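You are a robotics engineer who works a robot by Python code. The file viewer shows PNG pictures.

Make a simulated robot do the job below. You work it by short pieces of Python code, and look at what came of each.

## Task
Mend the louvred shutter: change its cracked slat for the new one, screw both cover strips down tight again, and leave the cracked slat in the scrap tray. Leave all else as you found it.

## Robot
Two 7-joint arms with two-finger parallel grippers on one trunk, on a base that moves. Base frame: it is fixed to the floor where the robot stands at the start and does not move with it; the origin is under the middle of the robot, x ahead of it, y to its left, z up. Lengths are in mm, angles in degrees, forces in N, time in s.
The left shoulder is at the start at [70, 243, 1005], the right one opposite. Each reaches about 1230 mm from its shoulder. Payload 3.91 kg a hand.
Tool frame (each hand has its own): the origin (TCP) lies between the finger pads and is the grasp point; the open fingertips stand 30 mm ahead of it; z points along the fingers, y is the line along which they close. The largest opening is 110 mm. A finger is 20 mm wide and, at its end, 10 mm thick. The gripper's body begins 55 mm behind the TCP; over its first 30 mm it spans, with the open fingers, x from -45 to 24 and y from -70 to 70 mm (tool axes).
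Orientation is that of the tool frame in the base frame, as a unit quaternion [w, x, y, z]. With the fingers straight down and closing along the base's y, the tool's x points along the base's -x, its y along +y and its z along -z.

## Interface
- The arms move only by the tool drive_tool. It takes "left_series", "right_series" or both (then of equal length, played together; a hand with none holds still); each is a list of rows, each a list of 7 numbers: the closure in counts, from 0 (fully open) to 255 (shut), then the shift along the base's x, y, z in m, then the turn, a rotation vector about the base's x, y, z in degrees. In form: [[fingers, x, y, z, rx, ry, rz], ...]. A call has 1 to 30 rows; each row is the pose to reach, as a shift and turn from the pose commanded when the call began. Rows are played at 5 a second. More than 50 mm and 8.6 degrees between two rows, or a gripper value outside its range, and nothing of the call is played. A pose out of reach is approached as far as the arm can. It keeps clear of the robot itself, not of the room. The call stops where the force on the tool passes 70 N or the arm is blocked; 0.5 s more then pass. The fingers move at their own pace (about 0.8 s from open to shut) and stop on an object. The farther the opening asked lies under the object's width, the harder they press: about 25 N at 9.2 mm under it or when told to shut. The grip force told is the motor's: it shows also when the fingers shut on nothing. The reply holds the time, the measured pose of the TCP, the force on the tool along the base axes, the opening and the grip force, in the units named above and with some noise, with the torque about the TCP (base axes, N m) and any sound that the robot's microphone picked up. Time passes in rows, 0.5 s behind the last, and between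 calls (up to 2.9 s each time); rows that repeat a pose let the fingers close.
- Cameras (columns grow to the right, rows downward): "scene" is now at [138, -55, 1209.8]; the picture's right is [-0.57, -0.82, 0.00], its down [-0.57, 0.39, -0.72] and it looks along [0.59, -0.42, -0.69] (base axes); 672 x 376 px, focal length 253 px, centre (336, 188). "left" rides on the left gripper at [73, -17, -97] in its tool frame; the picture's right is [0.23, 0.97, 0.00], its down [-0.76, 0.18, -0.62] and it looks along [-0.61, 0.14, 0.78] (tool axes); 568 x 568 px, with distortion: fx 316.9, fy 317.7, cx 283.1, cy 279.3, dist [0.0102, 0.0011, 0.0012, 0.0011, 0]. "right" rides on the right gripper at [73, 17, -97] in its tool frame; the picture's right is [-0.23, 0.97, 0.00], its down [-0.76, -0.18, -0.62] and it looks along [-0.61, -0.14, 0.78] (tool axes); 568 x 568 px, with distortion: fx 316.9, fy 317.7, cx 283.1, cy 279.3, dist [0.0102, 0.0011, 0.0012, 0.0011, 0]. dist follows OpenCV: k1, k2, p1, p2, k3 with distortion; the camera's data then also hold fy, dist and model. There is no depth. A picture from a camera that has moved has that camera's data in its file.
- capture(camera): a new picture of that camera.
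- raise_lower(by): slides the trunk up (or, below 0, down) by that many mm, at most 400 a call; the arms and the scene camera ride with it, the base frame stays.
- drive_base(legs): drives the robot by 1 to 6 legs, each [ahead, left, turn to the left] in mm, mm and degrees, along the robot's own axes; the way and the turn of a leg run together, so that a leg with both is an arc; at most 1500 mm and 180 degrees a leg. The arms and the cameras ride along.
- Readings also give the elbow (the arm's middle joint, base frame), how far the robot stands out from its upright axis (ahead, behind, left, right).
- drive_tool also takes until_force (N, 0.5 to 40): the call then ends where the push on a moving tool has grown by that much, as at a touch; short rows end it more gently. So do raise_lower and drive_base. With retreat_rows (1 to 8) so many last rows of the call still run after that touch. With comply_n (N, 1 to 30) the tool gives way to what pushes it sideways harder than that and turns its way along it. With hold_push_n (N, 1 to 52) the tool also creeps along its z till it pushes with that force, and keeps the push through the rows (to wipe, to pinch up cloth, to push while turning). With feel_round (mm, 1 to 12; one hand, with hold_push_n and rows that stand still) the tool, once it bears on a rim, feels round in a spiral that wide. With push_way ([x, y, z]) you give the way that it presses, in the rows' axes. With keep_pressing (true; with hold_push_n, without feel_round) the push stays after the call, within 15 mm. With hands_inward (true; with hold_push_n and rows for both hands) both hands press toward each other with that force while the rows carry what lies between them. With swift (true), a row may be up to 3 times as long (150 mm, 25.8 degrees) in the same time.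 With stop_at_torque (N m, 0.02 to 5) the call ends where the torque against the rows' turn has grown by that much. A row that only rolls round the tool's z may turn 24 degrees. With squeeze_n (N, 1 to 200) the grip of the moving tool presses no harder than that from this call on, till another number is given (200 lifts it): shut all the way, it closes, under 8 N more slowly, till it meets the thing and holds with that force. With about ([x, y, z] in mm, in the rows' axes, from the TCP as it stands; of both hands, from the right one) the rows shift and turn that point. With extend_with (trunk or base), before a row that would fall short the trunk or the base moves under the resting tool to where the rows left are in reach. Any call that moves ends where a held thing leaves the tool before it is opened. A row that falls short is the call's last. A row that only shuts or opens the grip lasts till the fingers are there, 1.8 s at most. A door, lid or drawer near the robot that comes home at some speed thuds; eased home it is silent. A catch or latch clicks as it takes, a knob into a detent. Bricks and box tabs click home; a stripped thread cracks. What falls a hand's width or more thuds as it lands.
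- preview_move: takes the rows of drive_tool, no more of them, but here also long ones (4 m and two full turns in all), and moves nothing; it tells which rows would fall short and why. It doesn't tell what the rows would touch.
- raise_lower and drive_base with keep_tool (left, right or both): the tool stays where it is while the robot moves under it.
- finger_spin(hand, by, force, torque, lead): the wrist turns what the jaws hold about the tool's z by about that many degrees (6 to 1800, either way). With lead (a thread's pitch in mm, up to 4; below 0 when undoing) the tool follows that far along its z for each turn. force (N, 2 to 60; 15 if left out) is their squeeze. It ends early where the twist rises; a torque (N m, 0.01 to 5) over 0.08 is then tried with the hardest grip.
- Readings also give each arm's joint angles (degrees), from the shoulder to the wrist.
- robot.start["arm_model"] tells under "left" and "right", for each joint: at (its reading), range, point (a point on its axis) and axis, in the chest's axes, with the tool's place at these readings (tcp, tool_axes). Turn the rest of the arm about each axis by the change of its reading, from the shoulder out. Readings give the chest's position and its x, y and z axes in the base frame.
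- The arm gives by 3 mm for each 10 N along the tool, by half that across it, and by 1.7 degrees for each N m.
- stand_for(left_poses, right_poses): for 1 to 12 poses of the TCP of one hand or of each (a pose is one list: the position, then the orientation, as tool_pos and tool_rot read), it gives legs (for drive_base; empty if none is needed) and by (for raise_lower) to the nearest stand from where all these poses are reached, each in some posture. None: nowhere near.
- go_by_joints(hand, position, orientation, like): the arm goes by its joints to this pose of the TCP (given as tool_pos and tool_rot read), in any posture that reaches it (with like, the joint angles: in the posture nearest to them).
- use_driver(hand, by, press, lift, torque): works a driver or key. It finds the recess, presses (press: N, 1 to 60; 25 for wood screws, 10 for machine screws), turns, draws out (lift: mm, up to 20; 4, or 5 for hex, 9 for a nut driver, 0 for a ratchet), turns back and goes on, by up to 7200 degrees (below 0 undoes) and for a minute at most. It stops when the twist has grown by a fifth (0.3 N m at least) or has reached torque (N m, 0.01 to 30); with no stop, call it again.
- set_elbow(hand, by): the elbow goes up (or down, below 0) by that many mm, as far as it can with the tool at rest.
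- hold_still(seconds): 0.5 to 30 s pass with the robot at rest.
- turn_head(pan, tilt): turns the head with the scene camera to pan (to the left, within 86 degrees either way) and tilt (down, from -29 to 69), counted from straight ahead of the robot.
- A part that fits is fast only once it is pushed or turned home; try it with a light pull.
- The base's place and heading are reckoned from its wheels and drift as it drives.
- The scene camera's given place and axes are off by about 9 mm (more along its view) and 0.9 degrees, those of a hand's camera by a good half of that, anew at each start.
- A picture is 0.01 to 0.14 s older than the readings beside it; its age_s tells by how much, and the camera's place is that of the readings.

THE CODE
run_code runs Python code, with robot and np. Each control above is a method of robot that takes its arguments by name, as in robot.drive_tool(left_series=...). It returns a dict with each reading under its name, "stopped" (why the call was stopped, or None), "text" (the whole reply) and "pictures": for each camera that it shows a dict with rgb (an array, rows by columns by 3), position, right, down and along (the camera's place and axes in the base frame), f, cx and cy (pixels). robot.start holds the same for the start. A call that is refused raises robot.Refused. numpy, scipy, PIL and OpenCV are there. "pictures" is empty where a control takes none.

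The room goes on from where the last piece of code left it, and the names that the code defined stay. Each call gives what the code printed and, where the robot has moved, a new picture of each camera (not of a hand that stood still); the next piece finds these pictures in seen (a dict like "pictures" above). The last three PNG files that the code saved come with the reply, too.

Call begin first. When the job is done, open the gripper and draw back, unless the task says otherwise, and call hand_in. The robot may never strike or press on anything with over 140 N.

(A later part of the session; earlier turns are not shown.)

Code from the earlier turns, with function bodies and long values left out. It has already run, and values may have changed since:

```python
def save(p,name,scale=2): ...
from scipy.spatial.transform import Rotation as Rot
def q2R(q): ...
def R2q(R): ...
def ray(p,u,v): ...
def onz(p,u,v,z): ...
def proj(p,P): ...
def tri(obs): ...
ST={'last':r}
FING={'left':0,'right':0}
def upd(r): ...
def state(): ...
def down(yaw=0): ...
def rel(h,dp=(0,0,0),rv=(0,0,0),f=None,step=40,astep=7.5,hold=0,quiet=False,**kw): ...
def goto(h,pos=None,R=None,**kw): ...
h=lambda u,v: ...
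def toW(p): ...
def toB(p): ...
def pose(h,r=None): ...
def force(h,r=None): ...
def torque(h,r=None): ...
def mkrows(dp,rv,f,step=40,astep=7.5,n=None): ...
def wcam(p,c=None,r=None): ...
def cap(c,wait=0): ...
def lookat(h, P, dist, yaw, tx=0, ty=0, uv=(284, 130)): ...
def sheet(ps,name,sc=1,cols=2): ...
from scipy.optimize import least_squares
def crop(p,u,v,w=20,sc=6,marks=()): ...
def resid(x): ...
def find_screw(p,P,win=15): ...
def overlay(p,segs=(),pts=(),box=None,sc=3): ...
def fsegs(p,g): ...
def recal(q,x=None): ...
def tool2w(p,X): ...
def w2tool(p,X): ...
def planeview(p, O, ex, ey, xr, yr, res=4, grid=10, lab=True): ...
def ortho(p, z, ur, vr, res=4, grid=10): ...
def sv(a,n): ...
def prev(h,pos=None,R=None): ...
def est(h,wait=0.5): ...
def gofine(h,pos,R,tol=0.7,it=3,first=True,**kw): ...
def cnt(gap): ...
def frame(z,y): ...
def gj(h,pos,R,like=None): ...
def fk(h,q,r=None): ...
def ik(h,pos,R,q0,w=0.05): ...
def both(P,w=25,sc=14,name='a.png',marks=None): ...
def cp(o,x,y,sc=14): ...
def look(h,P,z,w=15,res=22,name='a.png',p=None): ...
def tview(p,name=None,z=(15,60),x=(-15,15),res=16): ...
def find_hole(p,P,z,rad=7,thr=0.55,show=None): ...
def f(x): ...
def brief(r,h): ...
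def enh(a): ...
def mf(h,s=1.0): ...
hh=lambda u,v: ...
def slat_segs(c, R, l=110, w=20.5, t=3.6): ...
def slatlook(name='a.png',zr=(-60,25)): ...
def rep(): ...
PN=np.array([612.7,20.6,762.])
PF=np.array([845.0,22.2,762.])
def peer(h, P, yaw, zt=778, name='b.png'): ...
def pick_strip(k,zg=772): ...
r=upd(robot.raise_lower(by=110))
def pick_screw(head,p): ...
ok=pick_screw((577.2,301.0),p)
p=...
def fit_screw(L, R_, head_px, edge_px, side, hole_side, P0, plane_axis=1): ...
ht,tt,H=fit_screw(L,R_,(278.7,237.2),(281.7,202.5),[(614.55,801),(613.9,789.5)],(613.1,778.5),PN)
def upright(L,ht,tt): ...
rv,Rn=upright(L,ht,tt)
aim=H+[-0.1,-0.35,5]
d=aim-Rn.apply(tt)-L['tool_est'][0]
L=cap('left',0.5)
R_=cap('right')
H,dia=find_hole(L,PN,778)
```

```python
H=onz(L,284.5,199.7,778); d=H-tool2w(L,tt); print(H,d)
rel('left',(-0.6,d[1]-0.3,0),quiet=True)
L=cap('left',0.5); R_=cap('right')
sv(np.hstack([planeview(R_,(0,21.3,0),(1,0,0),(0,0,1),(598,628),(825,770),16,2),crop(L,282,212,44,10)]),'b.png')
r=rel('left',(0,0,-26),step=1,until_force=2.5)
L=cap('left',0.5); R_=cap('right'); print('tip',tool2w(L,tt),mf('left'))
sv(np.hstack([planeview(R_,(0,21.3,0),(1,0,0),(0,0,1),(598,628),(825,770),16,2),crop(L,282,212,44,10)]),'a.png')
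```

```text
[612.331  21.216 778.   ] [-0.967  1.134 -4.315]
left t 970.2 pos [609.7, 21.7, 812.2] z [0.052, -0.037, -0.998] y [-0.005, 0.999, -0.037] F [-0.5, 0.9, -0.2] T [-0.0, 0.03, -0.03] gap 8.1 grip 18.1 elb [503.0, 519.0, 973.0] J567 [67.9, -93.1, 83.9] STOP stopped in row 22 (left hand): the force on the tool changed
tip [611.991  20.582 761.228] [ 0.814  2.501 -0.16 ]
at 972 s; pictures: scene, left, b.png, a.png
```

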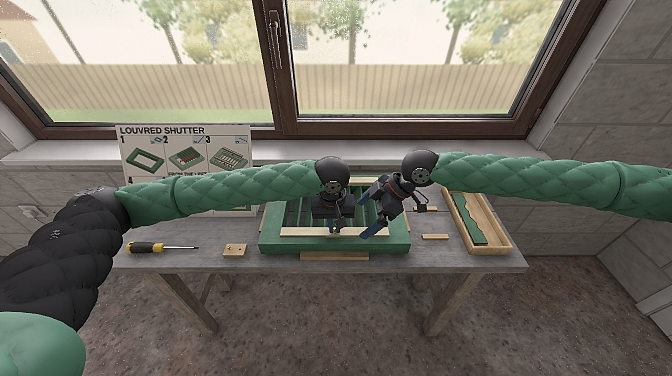

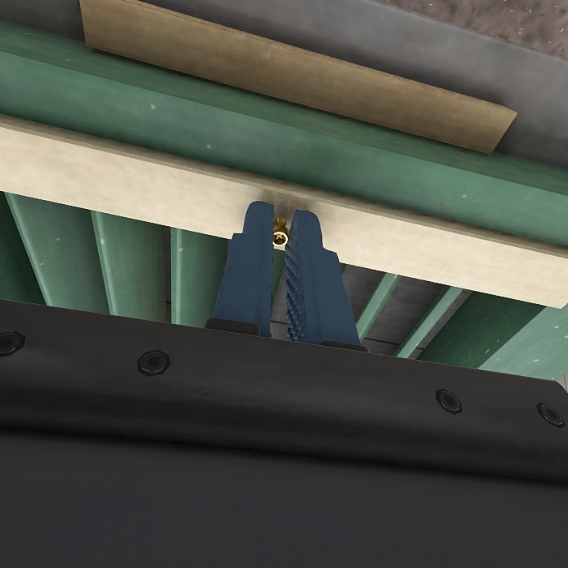

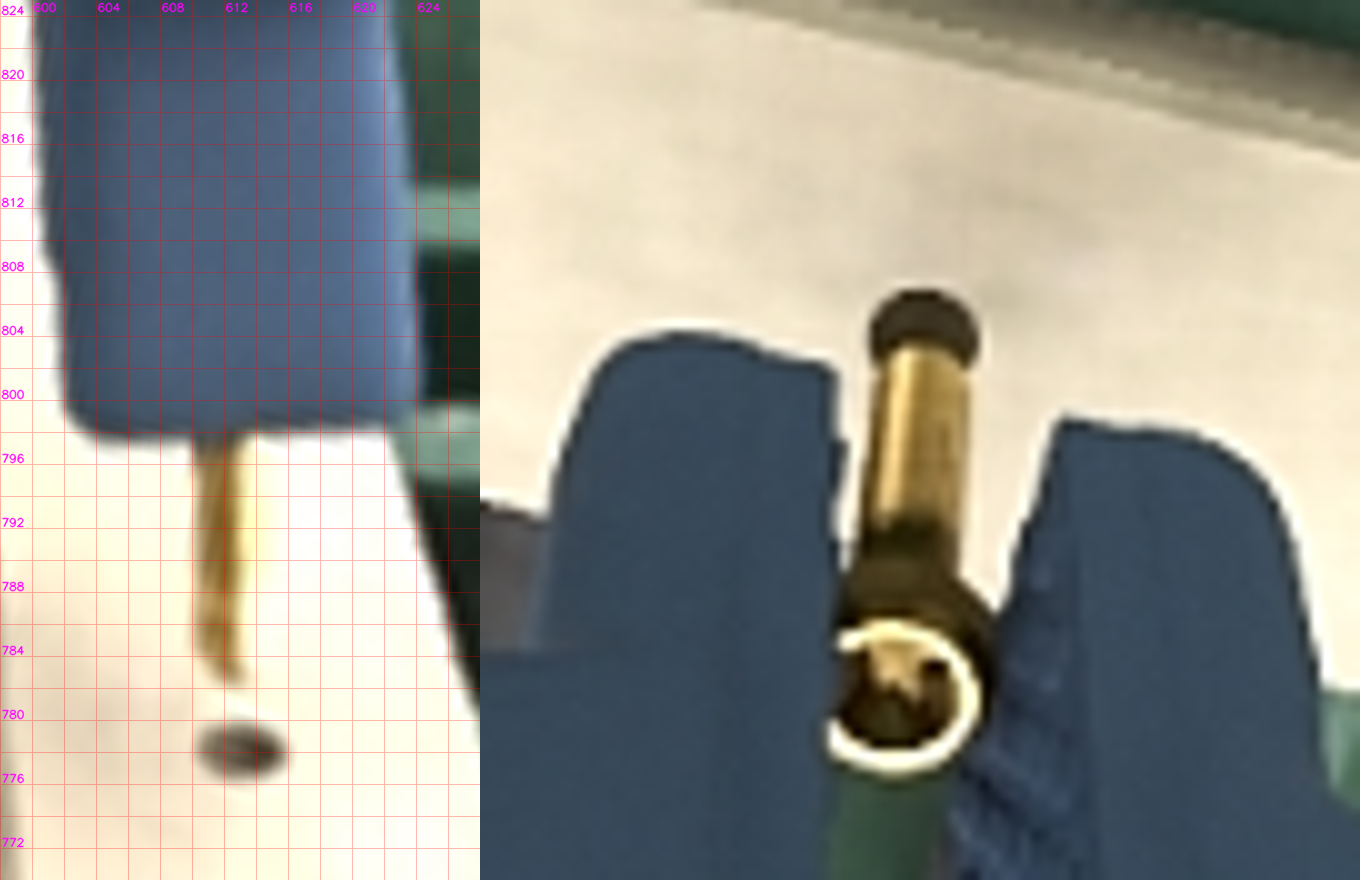

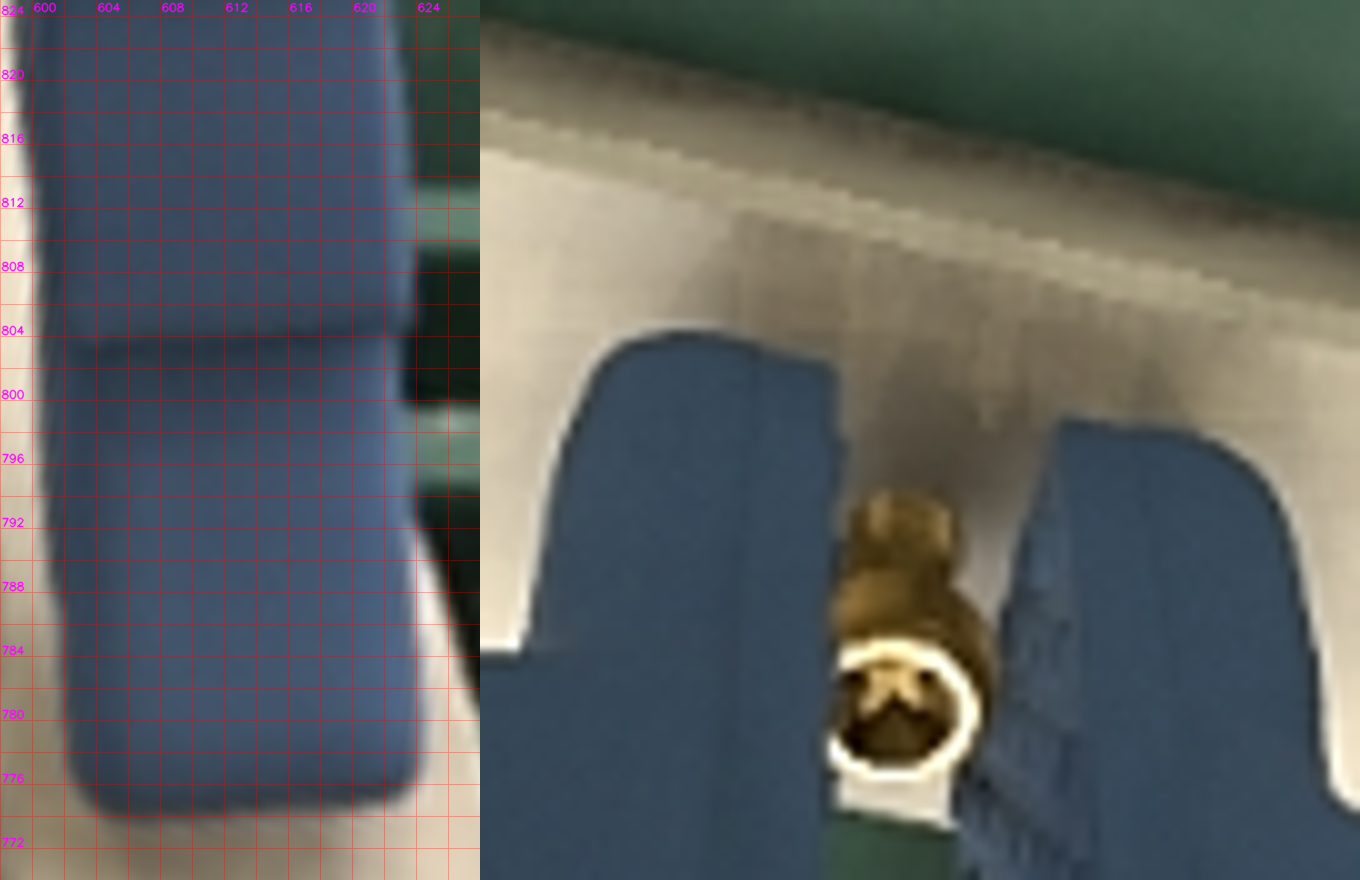

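```python
rel('left',f=cnt(18),hold=3,quiet=True)
rel('left',(0,0,14),step=5,quiet=True)
p=gofine('left',(612.5,20.8,828),down(0),it=2,astep=2)
R_=cap('right')
sv(np.hstack([planeview(R_,(0,21,0),(1,0,0),(0,0,1),(598,628),(805,770),18,2),ortho(p,790,(595,630),(6,36),18,2)]),'a.png')
```

```text
left at [613.9, 20.7, 827.3] err [-1.4, 0.1, 0.7] [-0.3, 0.06, 0.13] F [-0.7, -0.2, 0.0] gap 17.9
at 976 s; pictures: scene, left, a.png
```

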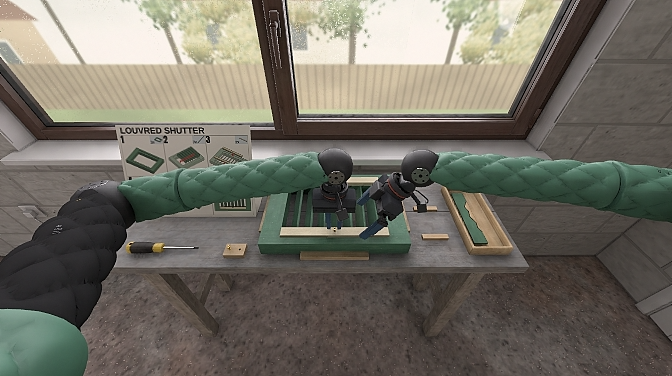

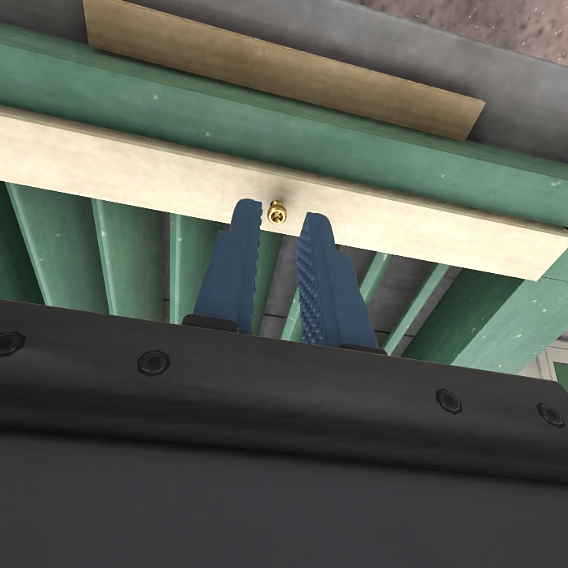

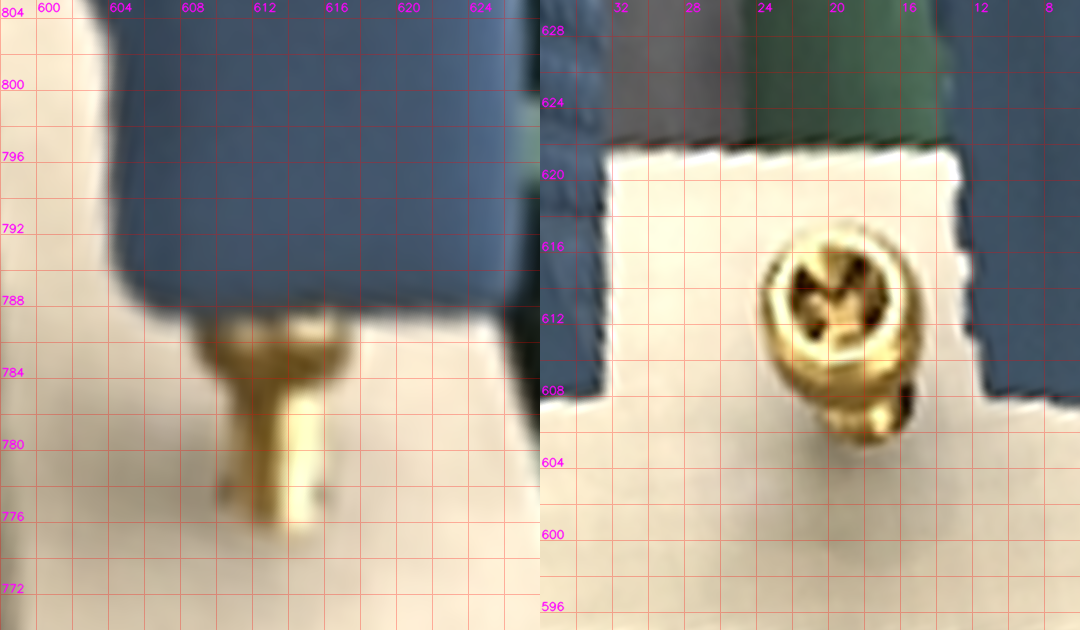

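```python
rel('right',(0,-130,50),quiet=True)
r=rel('left',(-0.4,-1.0,-15),step=3,until_force=3)
r=rel('left',f=255,hold=5,squeeze_n=15); print(mf('left'))
L0_=cap('left')
r=upd(robot.finger_spin(hand='left',by=360,force=15,lead=2.0)); brief(r,'left')
L=cap('left',0.5)
sv(np.hstack([crop(L0_,282,222,30,10),crop(L,282,222,30,10)]),'a.png')
```

```text
left t 978.7 pos [612.0, 20.3, 812.2] z [0.001, 0.006, -1.0] y [0.002, 1.0, 0.006] F [0.7, 0.4, 0.3] T [0.02, -0.02, 0.01] gap 17.9 grip 0.0 elb [508.0, 510.0, 976.0] J567 [70.1, -95.4, 82.9] 
left t 980.7 pos [611.5, 18.6, 812.0] z [-0.002, -0.0, -1.0] y [0.004, 1.0, -0.0] F [0.8, -1.0, 0.7] T [0.0, 0.02, 0.0] gap 8.3 grip 18.2 elb [509.0, 511.0, 973.0] J567 [70.3, -95.2, 82.7] 
[ 0.385 -1.052  0.97 ]
left t 998.2 pos [611.6, 19.7, 810.7] z [-0.002, 0.012, -1.0] y [-0.006, -1.0, -0.012] F [0.5, 0.8, 0.0] T [0.01, -0.04, 0.03] gap 15.1 grip 0.0 elb [523.0, 513.0, 1016.0] J567 [72.8, -90.6, -95.8] 
   ['fingers rolled: 360.0', 'strokes: 3']
at 999 s; pictures: scene, right, left, a.png
```

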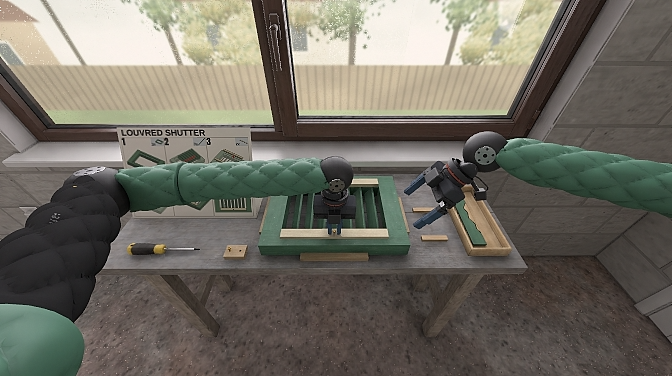

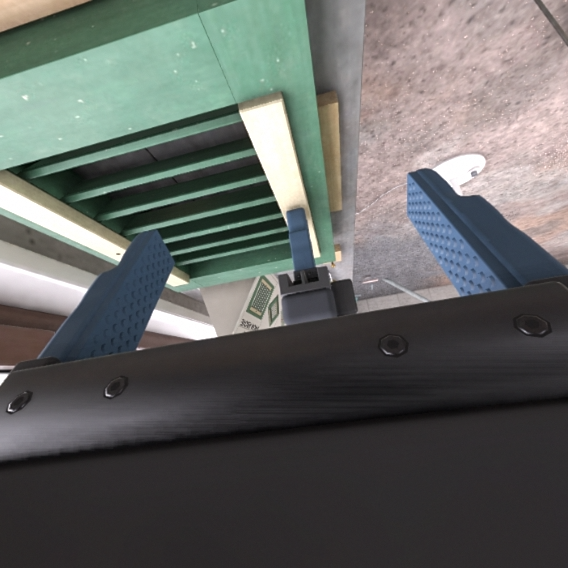

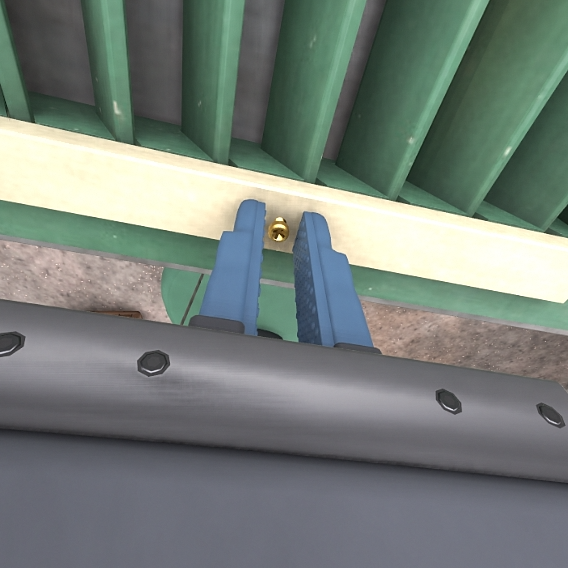

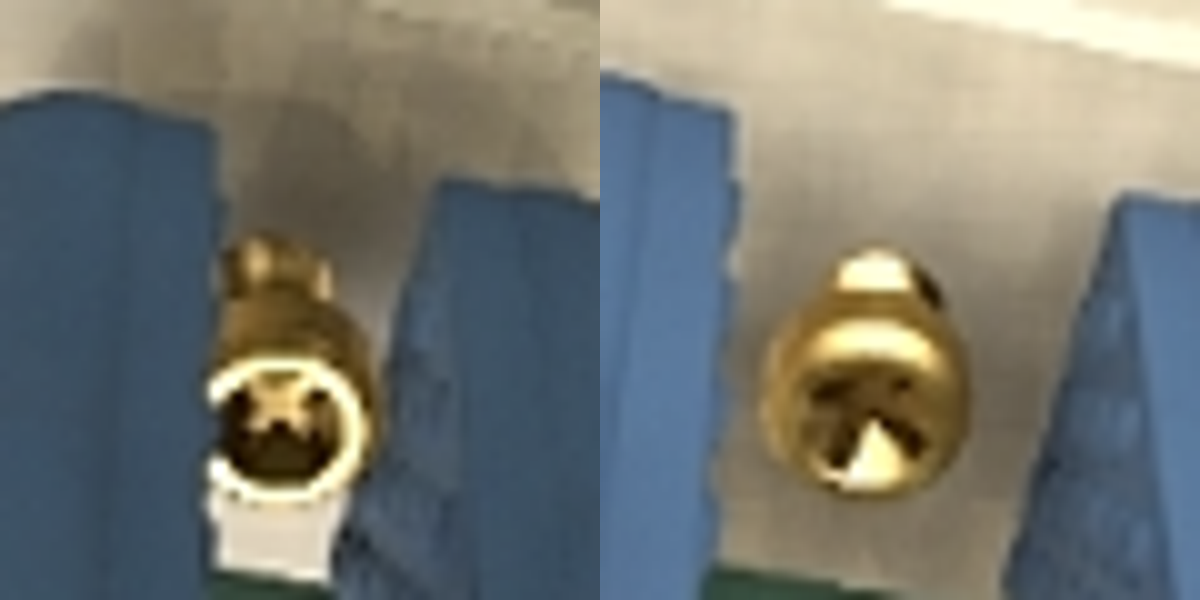

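```python
r=rel('left',f=255,hold=5,squeeze_n=15); z0=pose('left')[0][2]
r=rel('left',(0,0,4),step=0.8,until_force=3); print(pose('left')[0][2]-z0)
L=cap('left',0.5); sv(crop(L,282,222,30,10),'a.png')
```

```text
left t 1000.7 pos [613.1, 19.8, 810.9] z [-0.003, 0.004, -1.0] y [-0.006, -1.0, -0.004] F [0.4, -1.7, 0.7] T [-0.03, -0.0, 0.04] gap 8.1 grip 18.4 elb [520.0, 515.0, 1015.0] J567 [73.0, -90.3, -96.0] 
left t 1001.8 pos [613.0, 19.8, 810.9] z [-0.003, 0.004, -1.0] y [-0.006, -1.0, -0.004] F [-0.2, -1.1, -0.1] T [-0.06, -0.03, 0.03] gap 8.1 grip 18.4 elb [519.0, 516.0, 1014.0] J567 [72.9, -90.3, -96.0] STOP stopped in row 3 (left hand): the force on the tool changed 
0.0
at 1002 s; pictures: scene, left, a.png
```

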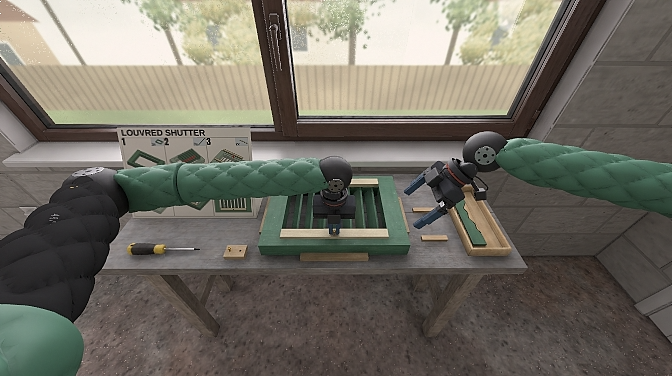

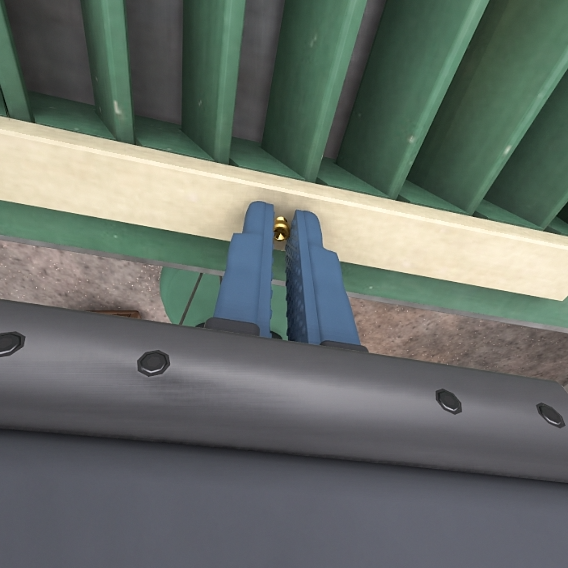

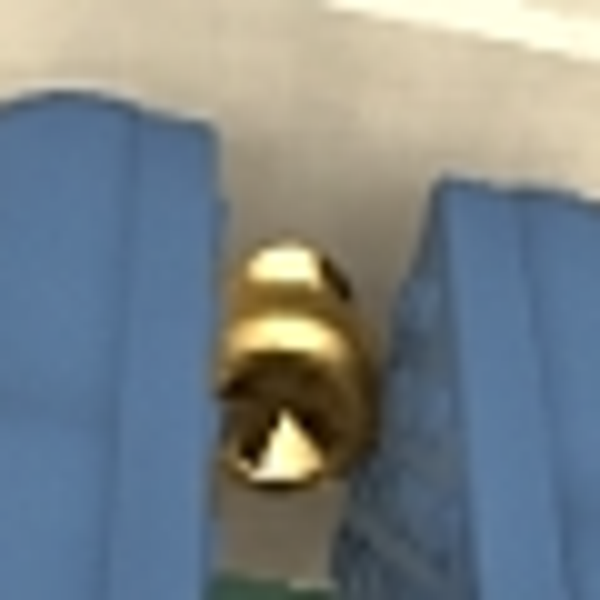

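```python
r=upd(robot.finger_spin(hand='left',by=300,force=15,lead=2.0)); brief(r,'left')
rel('left',f=cnt(18),hold=1,quiet=True)
rel('left',(0,0,20),step=5,quiet=True); rel('left',(0,0,40),quiet=True)
def unwind(h,yaw_target):
    # turn about the vertical the way that keeps joint 7 inside its range
    j7=ST['last'][h+'_joint angles'][6]; M=pose(h)[1].as_matrix(); yaw=np.degrees(np.arctan2(-M[1,0],-M[0,0]))
    s=1 if h=='left' else -1
    c=[yaw_target-yaw+k*360 for k in(-1,0,1)]; d=min(c,key=lambda d:abs(j7+s*d)); print('yaw',yaw,'turn',d)
    return rel(h,rv=(0,0,d),astep=8.4,quiet=True)
unwind('left',0)
goto('left',(577,330,860),down(0),quiet=True)
p=gofine('left',(577,330,790),down(0),it=2); brief(ST['last'],'left')
sv(np.hstack([ortho(p,749.7,(565,590),(315,345),20,2),ortho(p,737,(565,590),(315,345),20,2)]),'a.png')
```

```text
left t 1025.0 pos [612.2, 19.7, 810.3] z [-0.004, 0.015, -1.0] y [0.863, -0.505, -0.011] F [1.1, -0.9, 0.1] T [-0.0, -0.02, -0.02] gap 15.1 grip 0.1 elb [497.0, 503.0, 945.0] J567 [67.7, -99.4, -39.0] 
   ['fingers rolled: 300.0', 'strokes: 3']
yaw -120.47549188043 turn 120.47549188043
left at [576.0, 329.5, 790.5] err [1.0, 0.5, -0.5] [-0.04, 0.13, -0.2] F [-0.5, 0.7, -1.0] gap 17.9
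left t 1036.1 pos [575.9, 329.8, 790.8] z [0.004, 0.001, -1.0] y [-0.004, 1.0, 0.001] F [-0.5, 0.7, -1.0] T [0.01, 0.0, 0.02] gap 17.9 grip 0.0 elb [277.0, 732.0, 1033.0] J567 [70.7, -86.2, 58.2]
at 1036 s; pictures: scene, left, a.png
```

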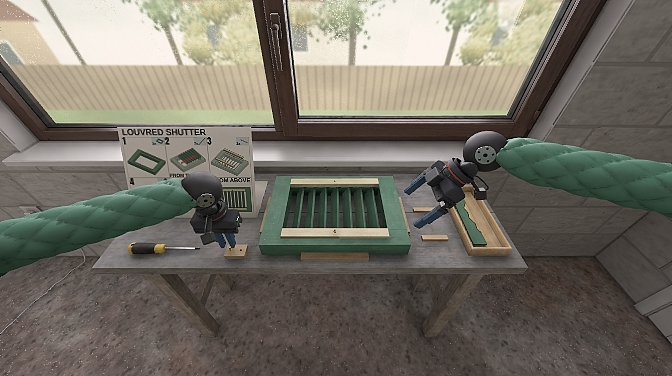

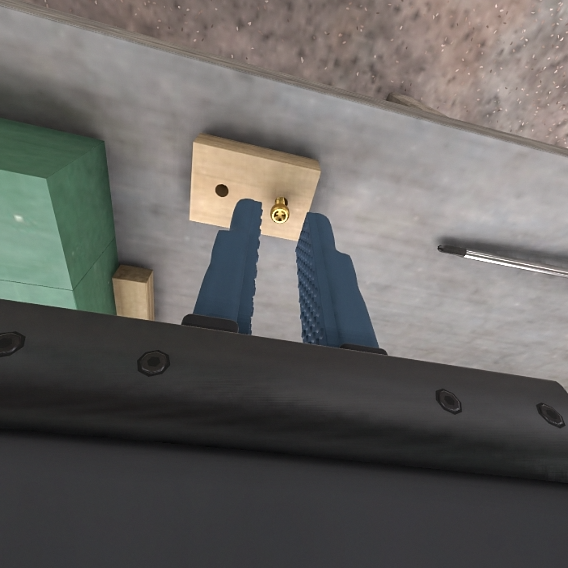

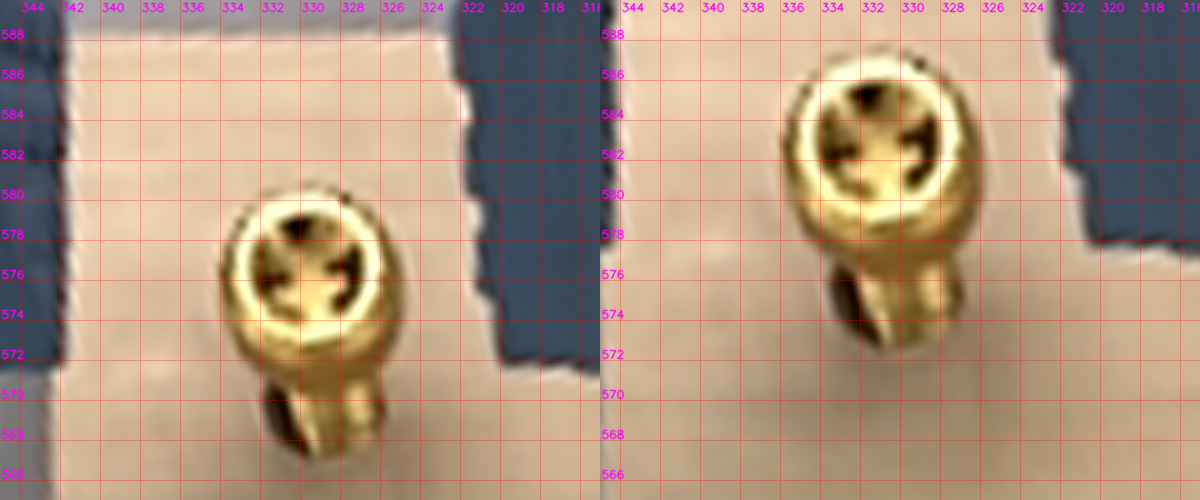

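```python
ok=pick_screw((576.5,329.6),p)
if ok:
    goto('left',(640,120,880),down(0),quiet=True)
    goto('left',(845,23,875),down(0),quiet=True)
    p=gofine('left',(845,22.8,778+52+9),down(0),it=2); brief(ST['last'],'left')
    pr,Rr=lookat('right',(845,22.8,790),235,90,0,-35,(284,215))
    goto('right',pr+[0,-90,40],Rr,quiet=True); goto('right',pr,Rr)
    L=cap('left',0.5); R_=cap('right'); t=L['tool_est'][0]
    sv(np.hstack([planeview(R_,(0,t[1],0),(1,0,0),(0,0,1),(830,860),(825,770),16,2),crop(L,282,212,44,10)]),'a.png'); print(t)
```

```text
left t 1037.8 pos [576.3, 328.9, 771.5] z [0.002, 0.0, -1.0] y [-0.004, 1.0, 0.0] F [-0.6, 0.1, 0.0] T [0.02, -0.02, 0.02] gap 17.9 grip 0.0 elb [276.0, 730.0, 1024.0] J567 [69.1, -85.1, 58.1] 
left t 1039.8 pos [577.1, 327.7, 772.1] z [-0.002, 0.002, -1.0] y [-0.004, 1.0, 0.002] F [0.1, 0.8, -0.3] T [-0.0, 0.03, 0.01] gap 8.7 grip 14.4 elb [279.0, 729.0, 1021.0] J567 [69.3, -85.2, 58.0] 
left t 1042.7 pos [577.0, 327.6, 797.1] z [-0.002, 0.002, -1.0] y [-0.004, 1.0, 0.002] F [-0.2, -0.3, 0.1] T [0.02, -0.02, 0.0] gap 8.7 grip 14.6 elb [276.0, 732.0, 1028.0] J567 [71.3, -87.0, 58.2] 
left at [844.5, 22.5, 838.7] err [0.5, 0.3, 0.3] [-0.23, 0.09, -0.07] F [-0.0, 0.9, 0.0] gap 8.7
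left t 1050.5 pos [844.4, 21.8, 838.5] z [0.001, 0.004, -1.0] y [-0.0, 1.0, 0.004] F [-0.0, 0.9, 0.0] T [-0.03, 0.01, -0.03] gap 8.7 grip 14.0 elb [554.0, 435.0, 992.0] J567 [70.7, -96.2, 59.6] 
right t 1053.3 pos [840.5, -69.0, 862.3] z [0.005, 0.573, -0.82] y [-1.0, 0.003, -0.004] F [0.7, -0.5, 0.0] T [-0.01, -0.0, 0.02] gap 109.8 grip 0.0 elb [505.0, -556.0, 1068.0] J567 [102.7, -58.3, -43.4] 
[844.611  22.929 838.635]
at 1054 s; pictures: scene, right, left, a.png
```

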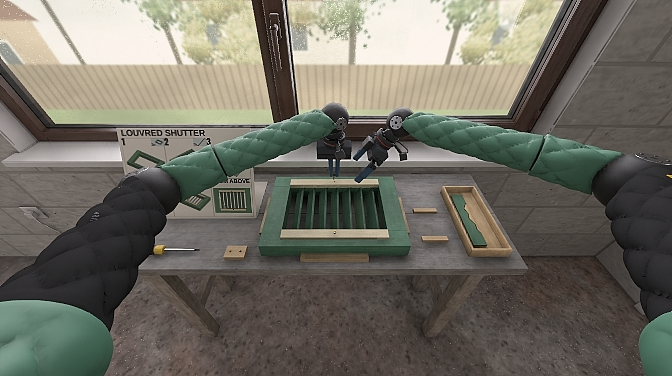

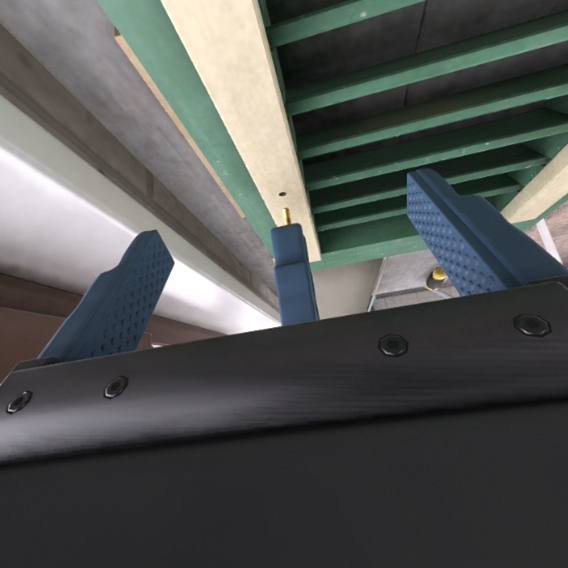

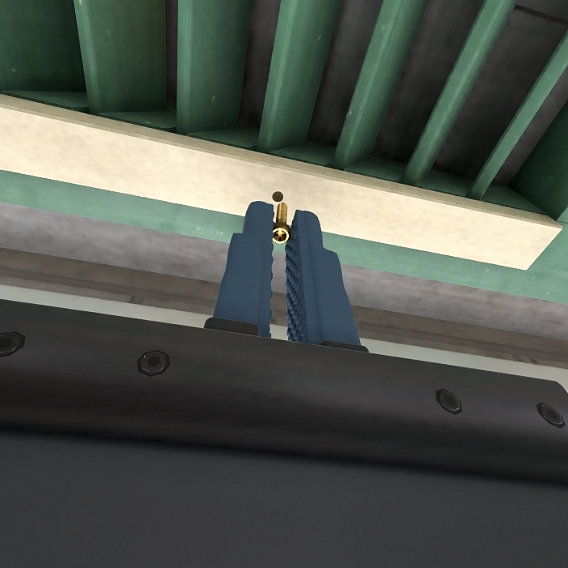

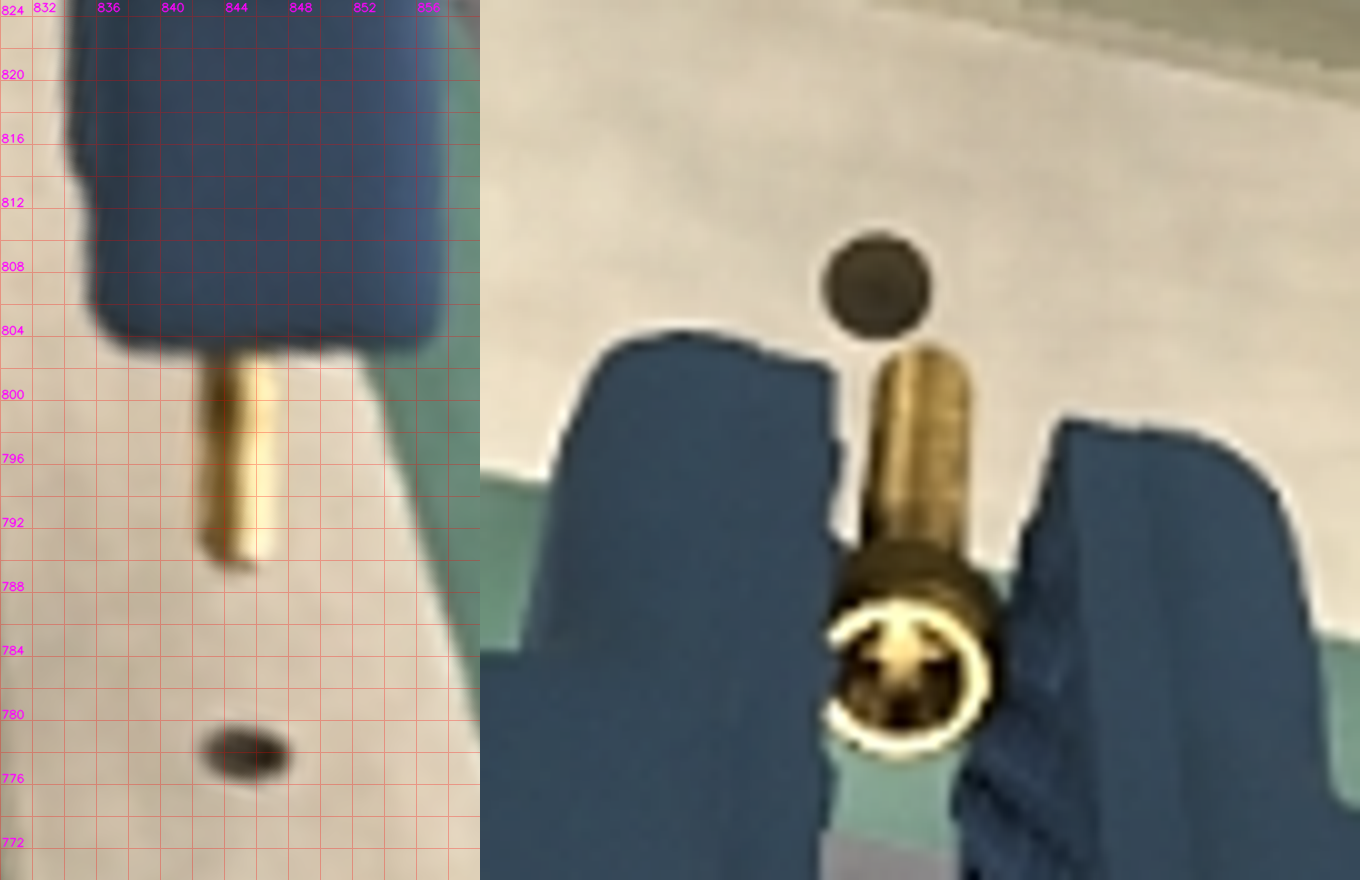

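```python
ht,tt,H=fit_screw(L,R_,(238+(903-480)/10-0.5,168+67.8-0.5),(238+(923-480)/10-0.5,168+34.4-0.5),[(845.2,802),(844.9,792)],(845.4,777.9),PF)
rv,Rn=upright(L,ht,tt); print(rv)
aim=H+[0,-0.3,7]
d=aim-Rn.apply(tt)-L['tool_est'][0]; print(d)
rel('left',d,rv,astep=1.5,step=2,quiet=True)
L=cap('left',0.5); R_=cap('right'); t=L['tool_est'][0]
sv(np.hstack([planeview(R_,(0,22.5,0),(1,0,0),(0,0,1),(830,860),(825,770),16,2),crop(L,282,212,44,10)]),'a.png')
```

```text
res [ 0.01 -0.02  0.04 -0.1   0.02  0.07 -0.25] head [-0.422  0.32  22.498] tip [ 0.37   1.105 51.476] hole [844.71   22.126 778.   ] 5.914133834838867
[-1.786 -1.424 -0.   ]
[-0.939 -0.816 -2.157]
at 1055 s; pictures: scene, a.png
```

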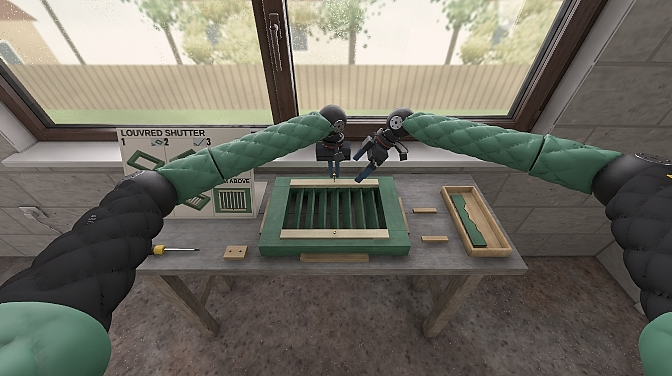

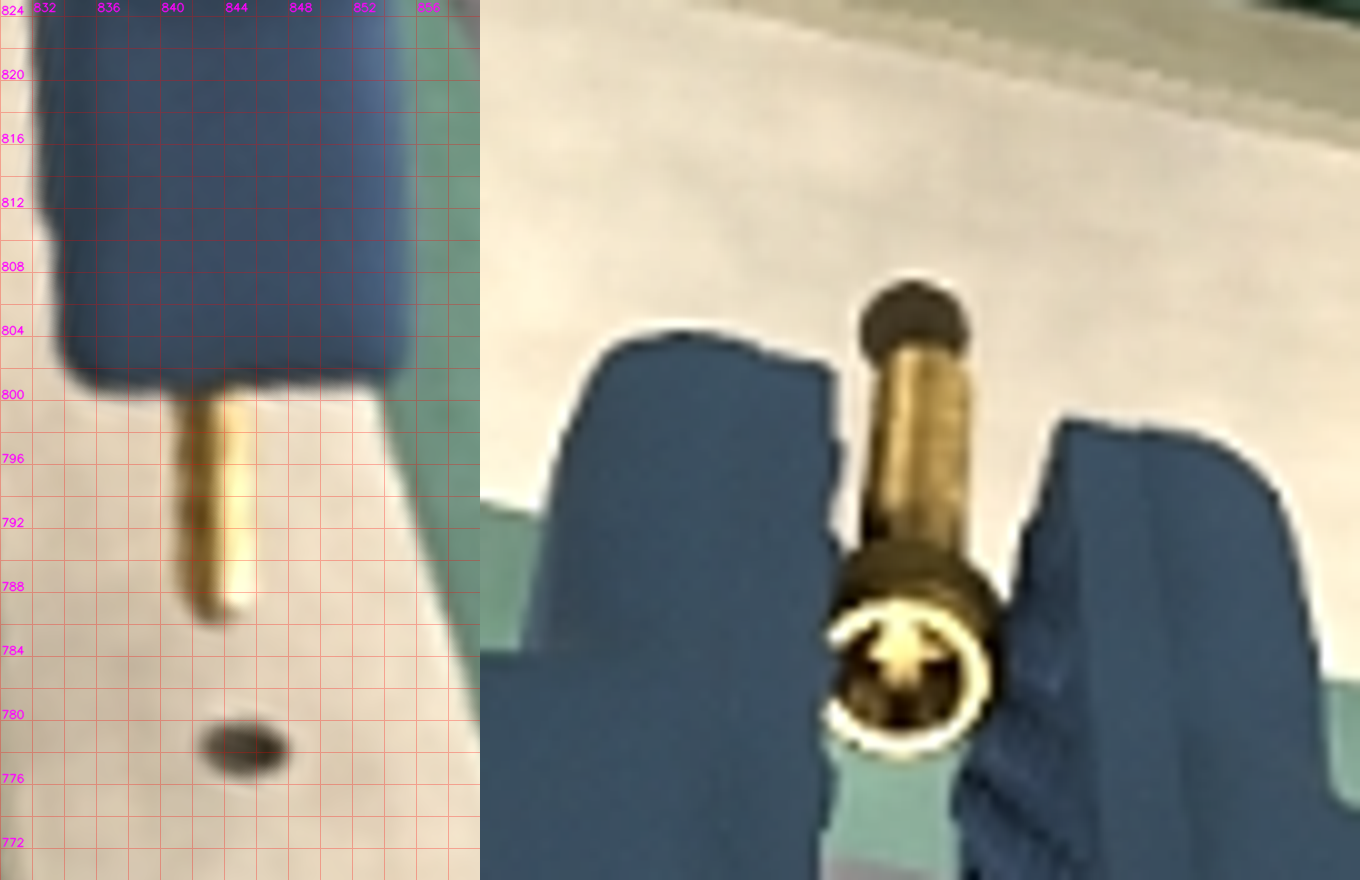

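```python
H=onz(L,238+43.4-0.5,168+33.2-0.5,778); d=H-tool2w(L,tt); print(H,d)
rel('left',(1.5,d[1]-0.1,-2),quiet=True)
L=cap('left',0.5); R_=cap('right'); t=L['tool_est'][0]
sv(np.hstack([planeview(R_,(0,22.5,0),(1,0,0),(0,0,1),(830,860),(825,770),16,2),crop(L,282,212,44,10)]),'a.png')
```

```text
[844.436  21.647 778.   ] [ 1.573 -0.25  -6.99 ]
at 1056 s; pictures: scene, a.png
```

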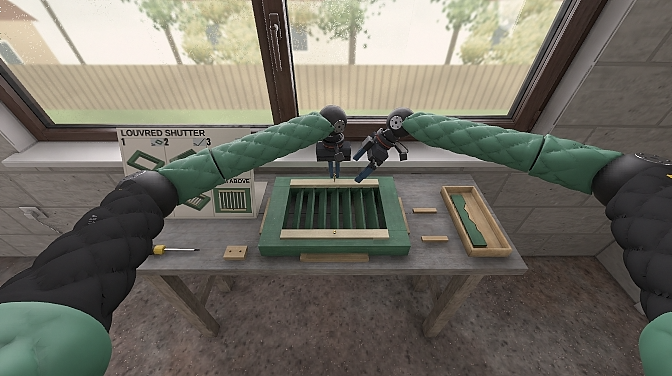

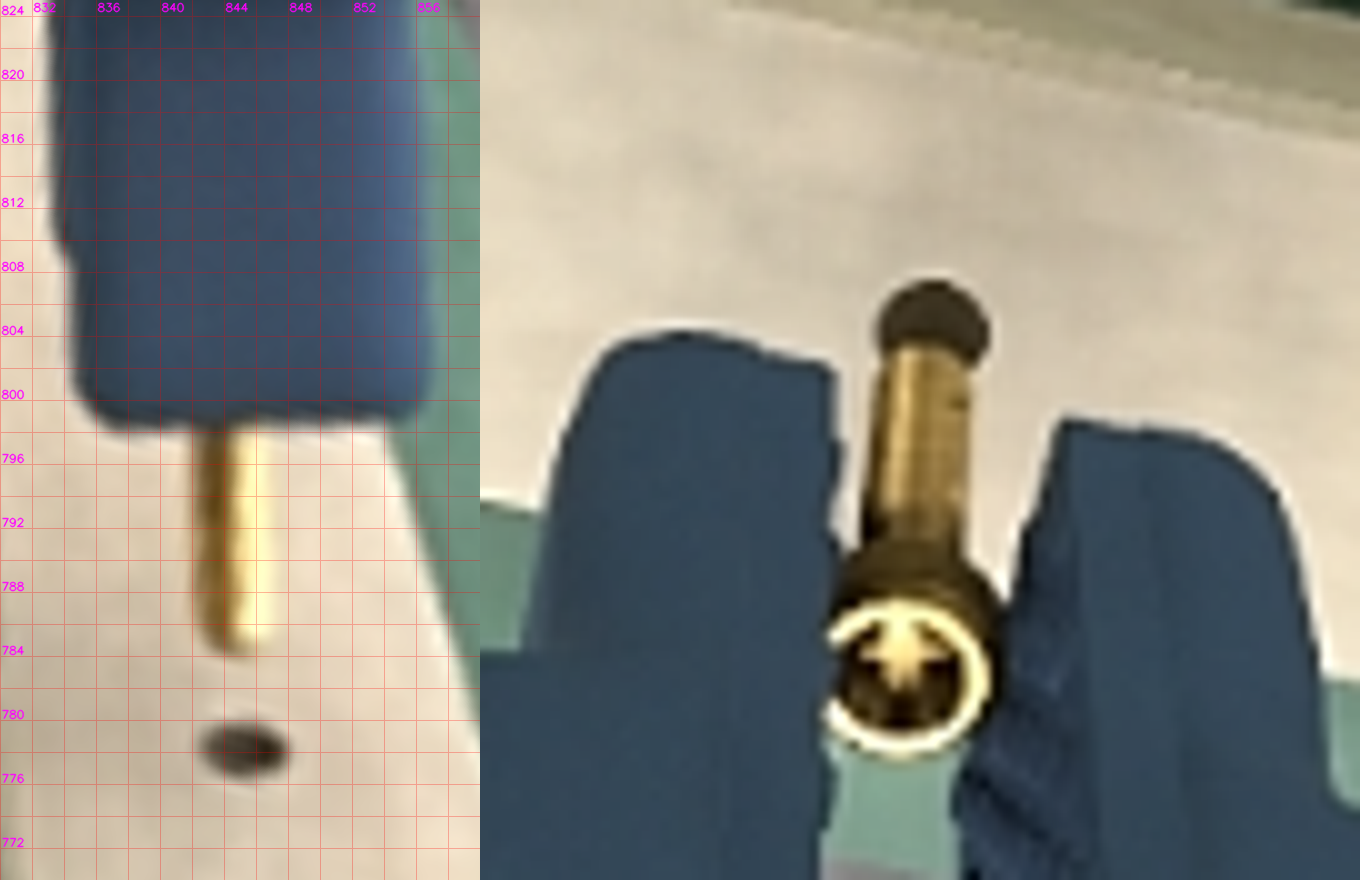

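```python
r=rel('left',(0.25,0.15,-1),quiet=True)
r=rel('left',(0,0,-26),step=1,until_force=2.5)
L=cap('left',0.5); print('tip',tool2w(L,tt),mf('left'))
sv(crop(L,282,212,44,10),'b.png')
if tool2w(L,tt)[2]<765:
    rel('left',f=cnt(18),hold=3,quiet=True)
    rel('left',(0,0,16),step=5,quiet=True)
    p=gofine('left',(845,22.3,830),down(0),it=2,astep=2)
    R_=cap('right')
    sv(np.hstack([planeview(R_,(0,22,0),(1,0,0),(0,0,1),(830,860),(805,770),18,2),ortho(p,790,(827,862),(7,37),18,2)]),'a.png')
```

```text
left t 1061.9 pos [844.8, 22.7, 811.4] z [0.03, -0.029, -0.999] y [0.0, 1.0, -0.029] F [0.4, -0.6, -1.5] T [-0.02, -0.01, -0.02] gap 8.7 grip 14.5 elb [545.0, 444.0, 977.0] J567 [68.3, -92.6, 59.5] STOP stopped in row 24 (left hand): the force on the tool changed
tip [844.91   22.106 759.807] [ 3.657 -1.644 -1.57 ]
left at [844.8, 21.8, 829.1] err [0.2, 0.5, 0.9] [-0.31, -0.34, -0.13] F [0.1, 0.7, 0.4] gap 18.0
at 1069 s; pictures: scene, left, b.png, a.png
```

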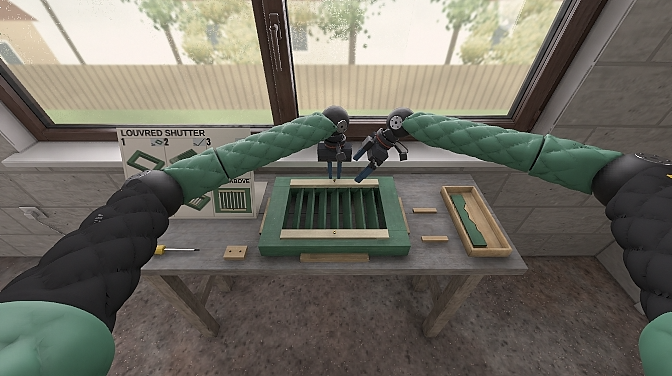

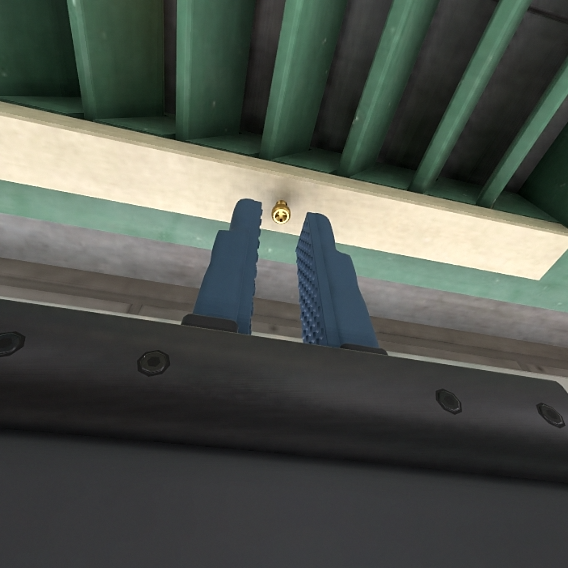

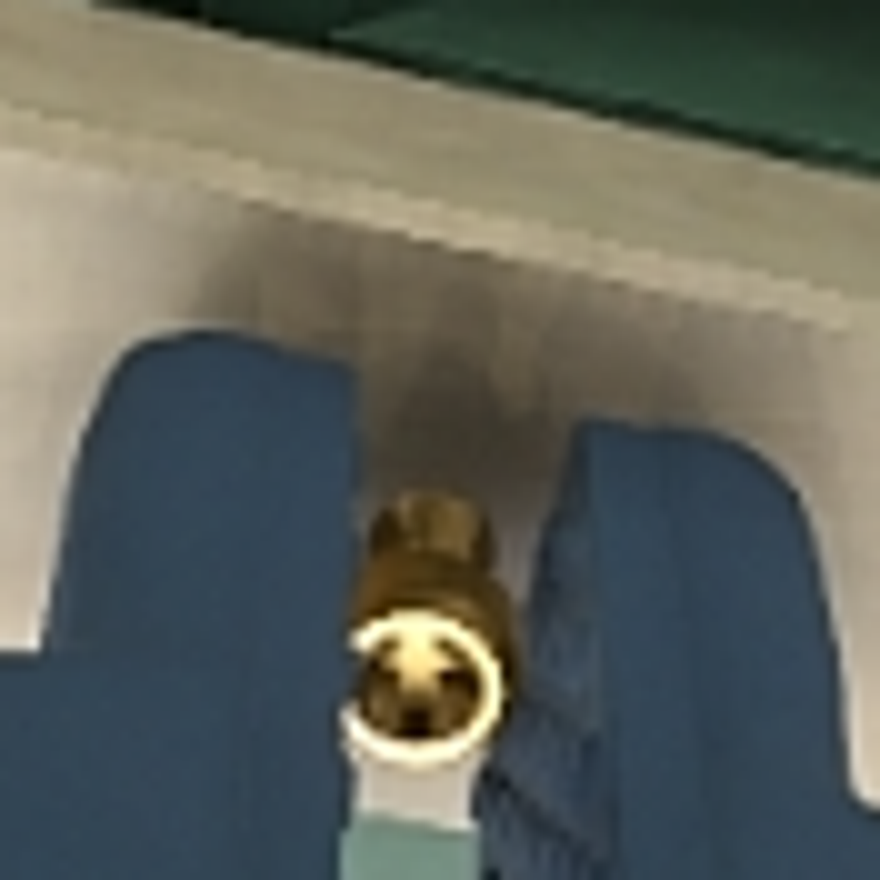

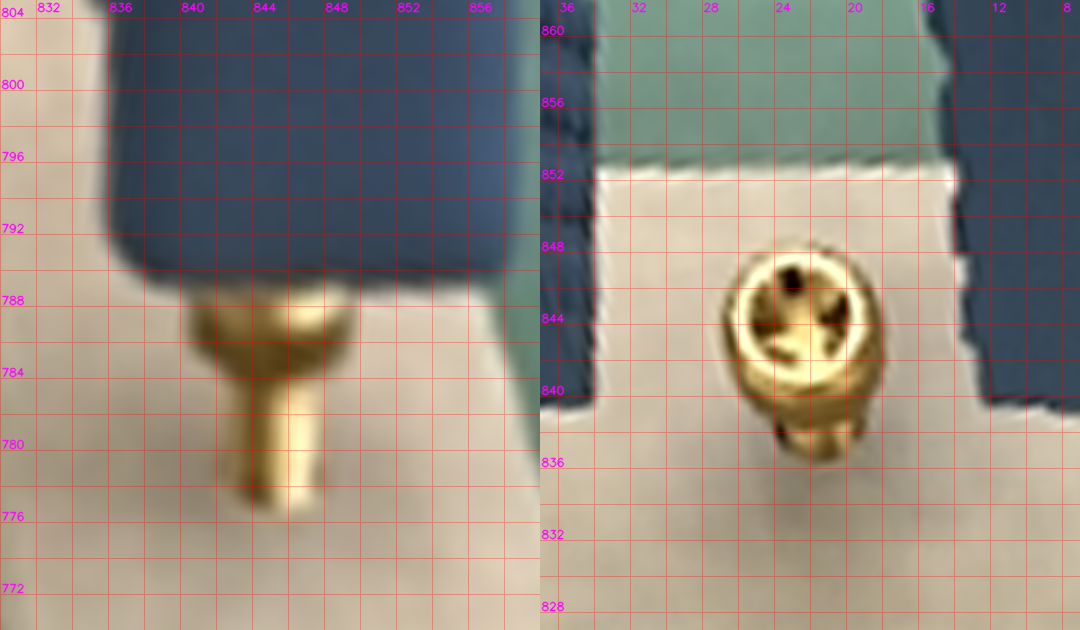

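```python
rel('right',(-60,-150,60),quiet=True)
r=upd(robot.set_elbow(hand='left',by=120)); brief(r,'left')
p=cap('left',0.5); print(p['tool_est'][0]); sv(ortho(p,790,(827,862),(7,37),18,2),'b.png')
r=rel('left',(-0.3,0.6,812.3-p['tool_est'][0][2]),step=3,until_force=3)
r=rel('left',f=255,hold=5,squeeze_n=15); print(mf('left'))
L0_=cap('left')
for k in range(2):
    r=upd(robot.finger_spin(hand='left',by=200,force=15,lead=2.0)); brief(r,'left')
    if r['stopped']: break
    ez=r['left_elbow'][2]
    if ez<1050: r=upd(robot.set_elbow(hand='left',by=float(1100-ez))); brief(r,'left')
L=cap('left',0.5)
sv(np.hstack([crop(L0_,282,222,30,10),crop(L,282,222,30,10)]),'a.png')
```

```text
left t 1072.1 pos [844.7, 21.2, 829.5] z [-0.005, 0.005, -1.0] y [-0.002, 1.0, 0.005] F [0.0, 0.5, 0.4] T [0.03, -0.01, -0.03] gap 18.0 grip 0.0 elb [574.0, 442.0, 1110.0] J567 [85.7, -80.7, 62.7] 
[844.979  21.474 829.141]
left t 1074.1 pos [845.1, 21.8, 812.0] z [-0.007, 0.007, -1.0] y [-0.002, 1.0, 0.007] F [-0.2, 0.6, 0.2] T [0.02, -0.0, -0.01] gap 18.0 grip 0.0 elb [576.0, 441.0, 1107.0] J567 [85.1, -79.6, 62.6] 
left t 1076.1 pos [844.9, 21.7, 812.3] z [0.001, -0.004, -1.0] y [-0.004, 1.0, -0.004] F [-0.1, -0.6, -0.9] T [-0.02, -0.03, 0.0] gap 8.2 grip 17.2 elb [574.0, 443.0, 1105.0] J567 [84.8, -79.2, 62.7] 
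[-0.12  -1.022  0.39 ]
left t 1084.3 pos [844.9, 22.3, 811.4] z [-0.0, 0.004, -1.0] y [-0.344, -0.939, -0.004] F [-0.4, 0.2, 0.3] T [0.01, 0.04, 0.03] gap 15.1 grip 0.1 elb [562.0, 444.0, 1036.0] J567 [76.2, -88.1, -139.0] 
   ['fingers rolled: 200.0', 'strokes: 2']
left t 1085.4 pos [844.5, 22.1, 811.8] z [-0.0, 0.004, -1.0] y [-0.344, -0.939, -0.004] F [1.2, 0.7, -0.9] T [-0.02, 0.02, 0.0] gap 15.1 grip 0.0 elb [570.0, 444.0, 1084.0] J567 [82.3, -82.0, -137.7] 
left t 1107.4 pos [845.4, 22.4, 810.9] z [0.002, -0.002, -1.0] y [0.646, 0.763, -0.001] F [-0.2, -0.2, -0.2] T [0.02, 0.02, 0.01] gap 15.0 grip 0.0 elb [539.0, 425.0, 952.0] J567 [65.6, -98.0, 17.4] 
   ['fingers rolled: 200.0', 'strokes: 3']
left t 1109.0 pos [844.6, 22.3, 810.5] z [0.002, -0.002, -1.0] y [0.646, 0.763, -0.001] F [0.5, 0.3, -0.2] T [-0.01, 0.03, -0.02] gap 15.0 grip 0.1 elb [573.0, 442.0, 1091.0] J567 [83.4, -80.7, 22.2]
at 1109 s; pictures: scene, right, left, b.png, a.png
```

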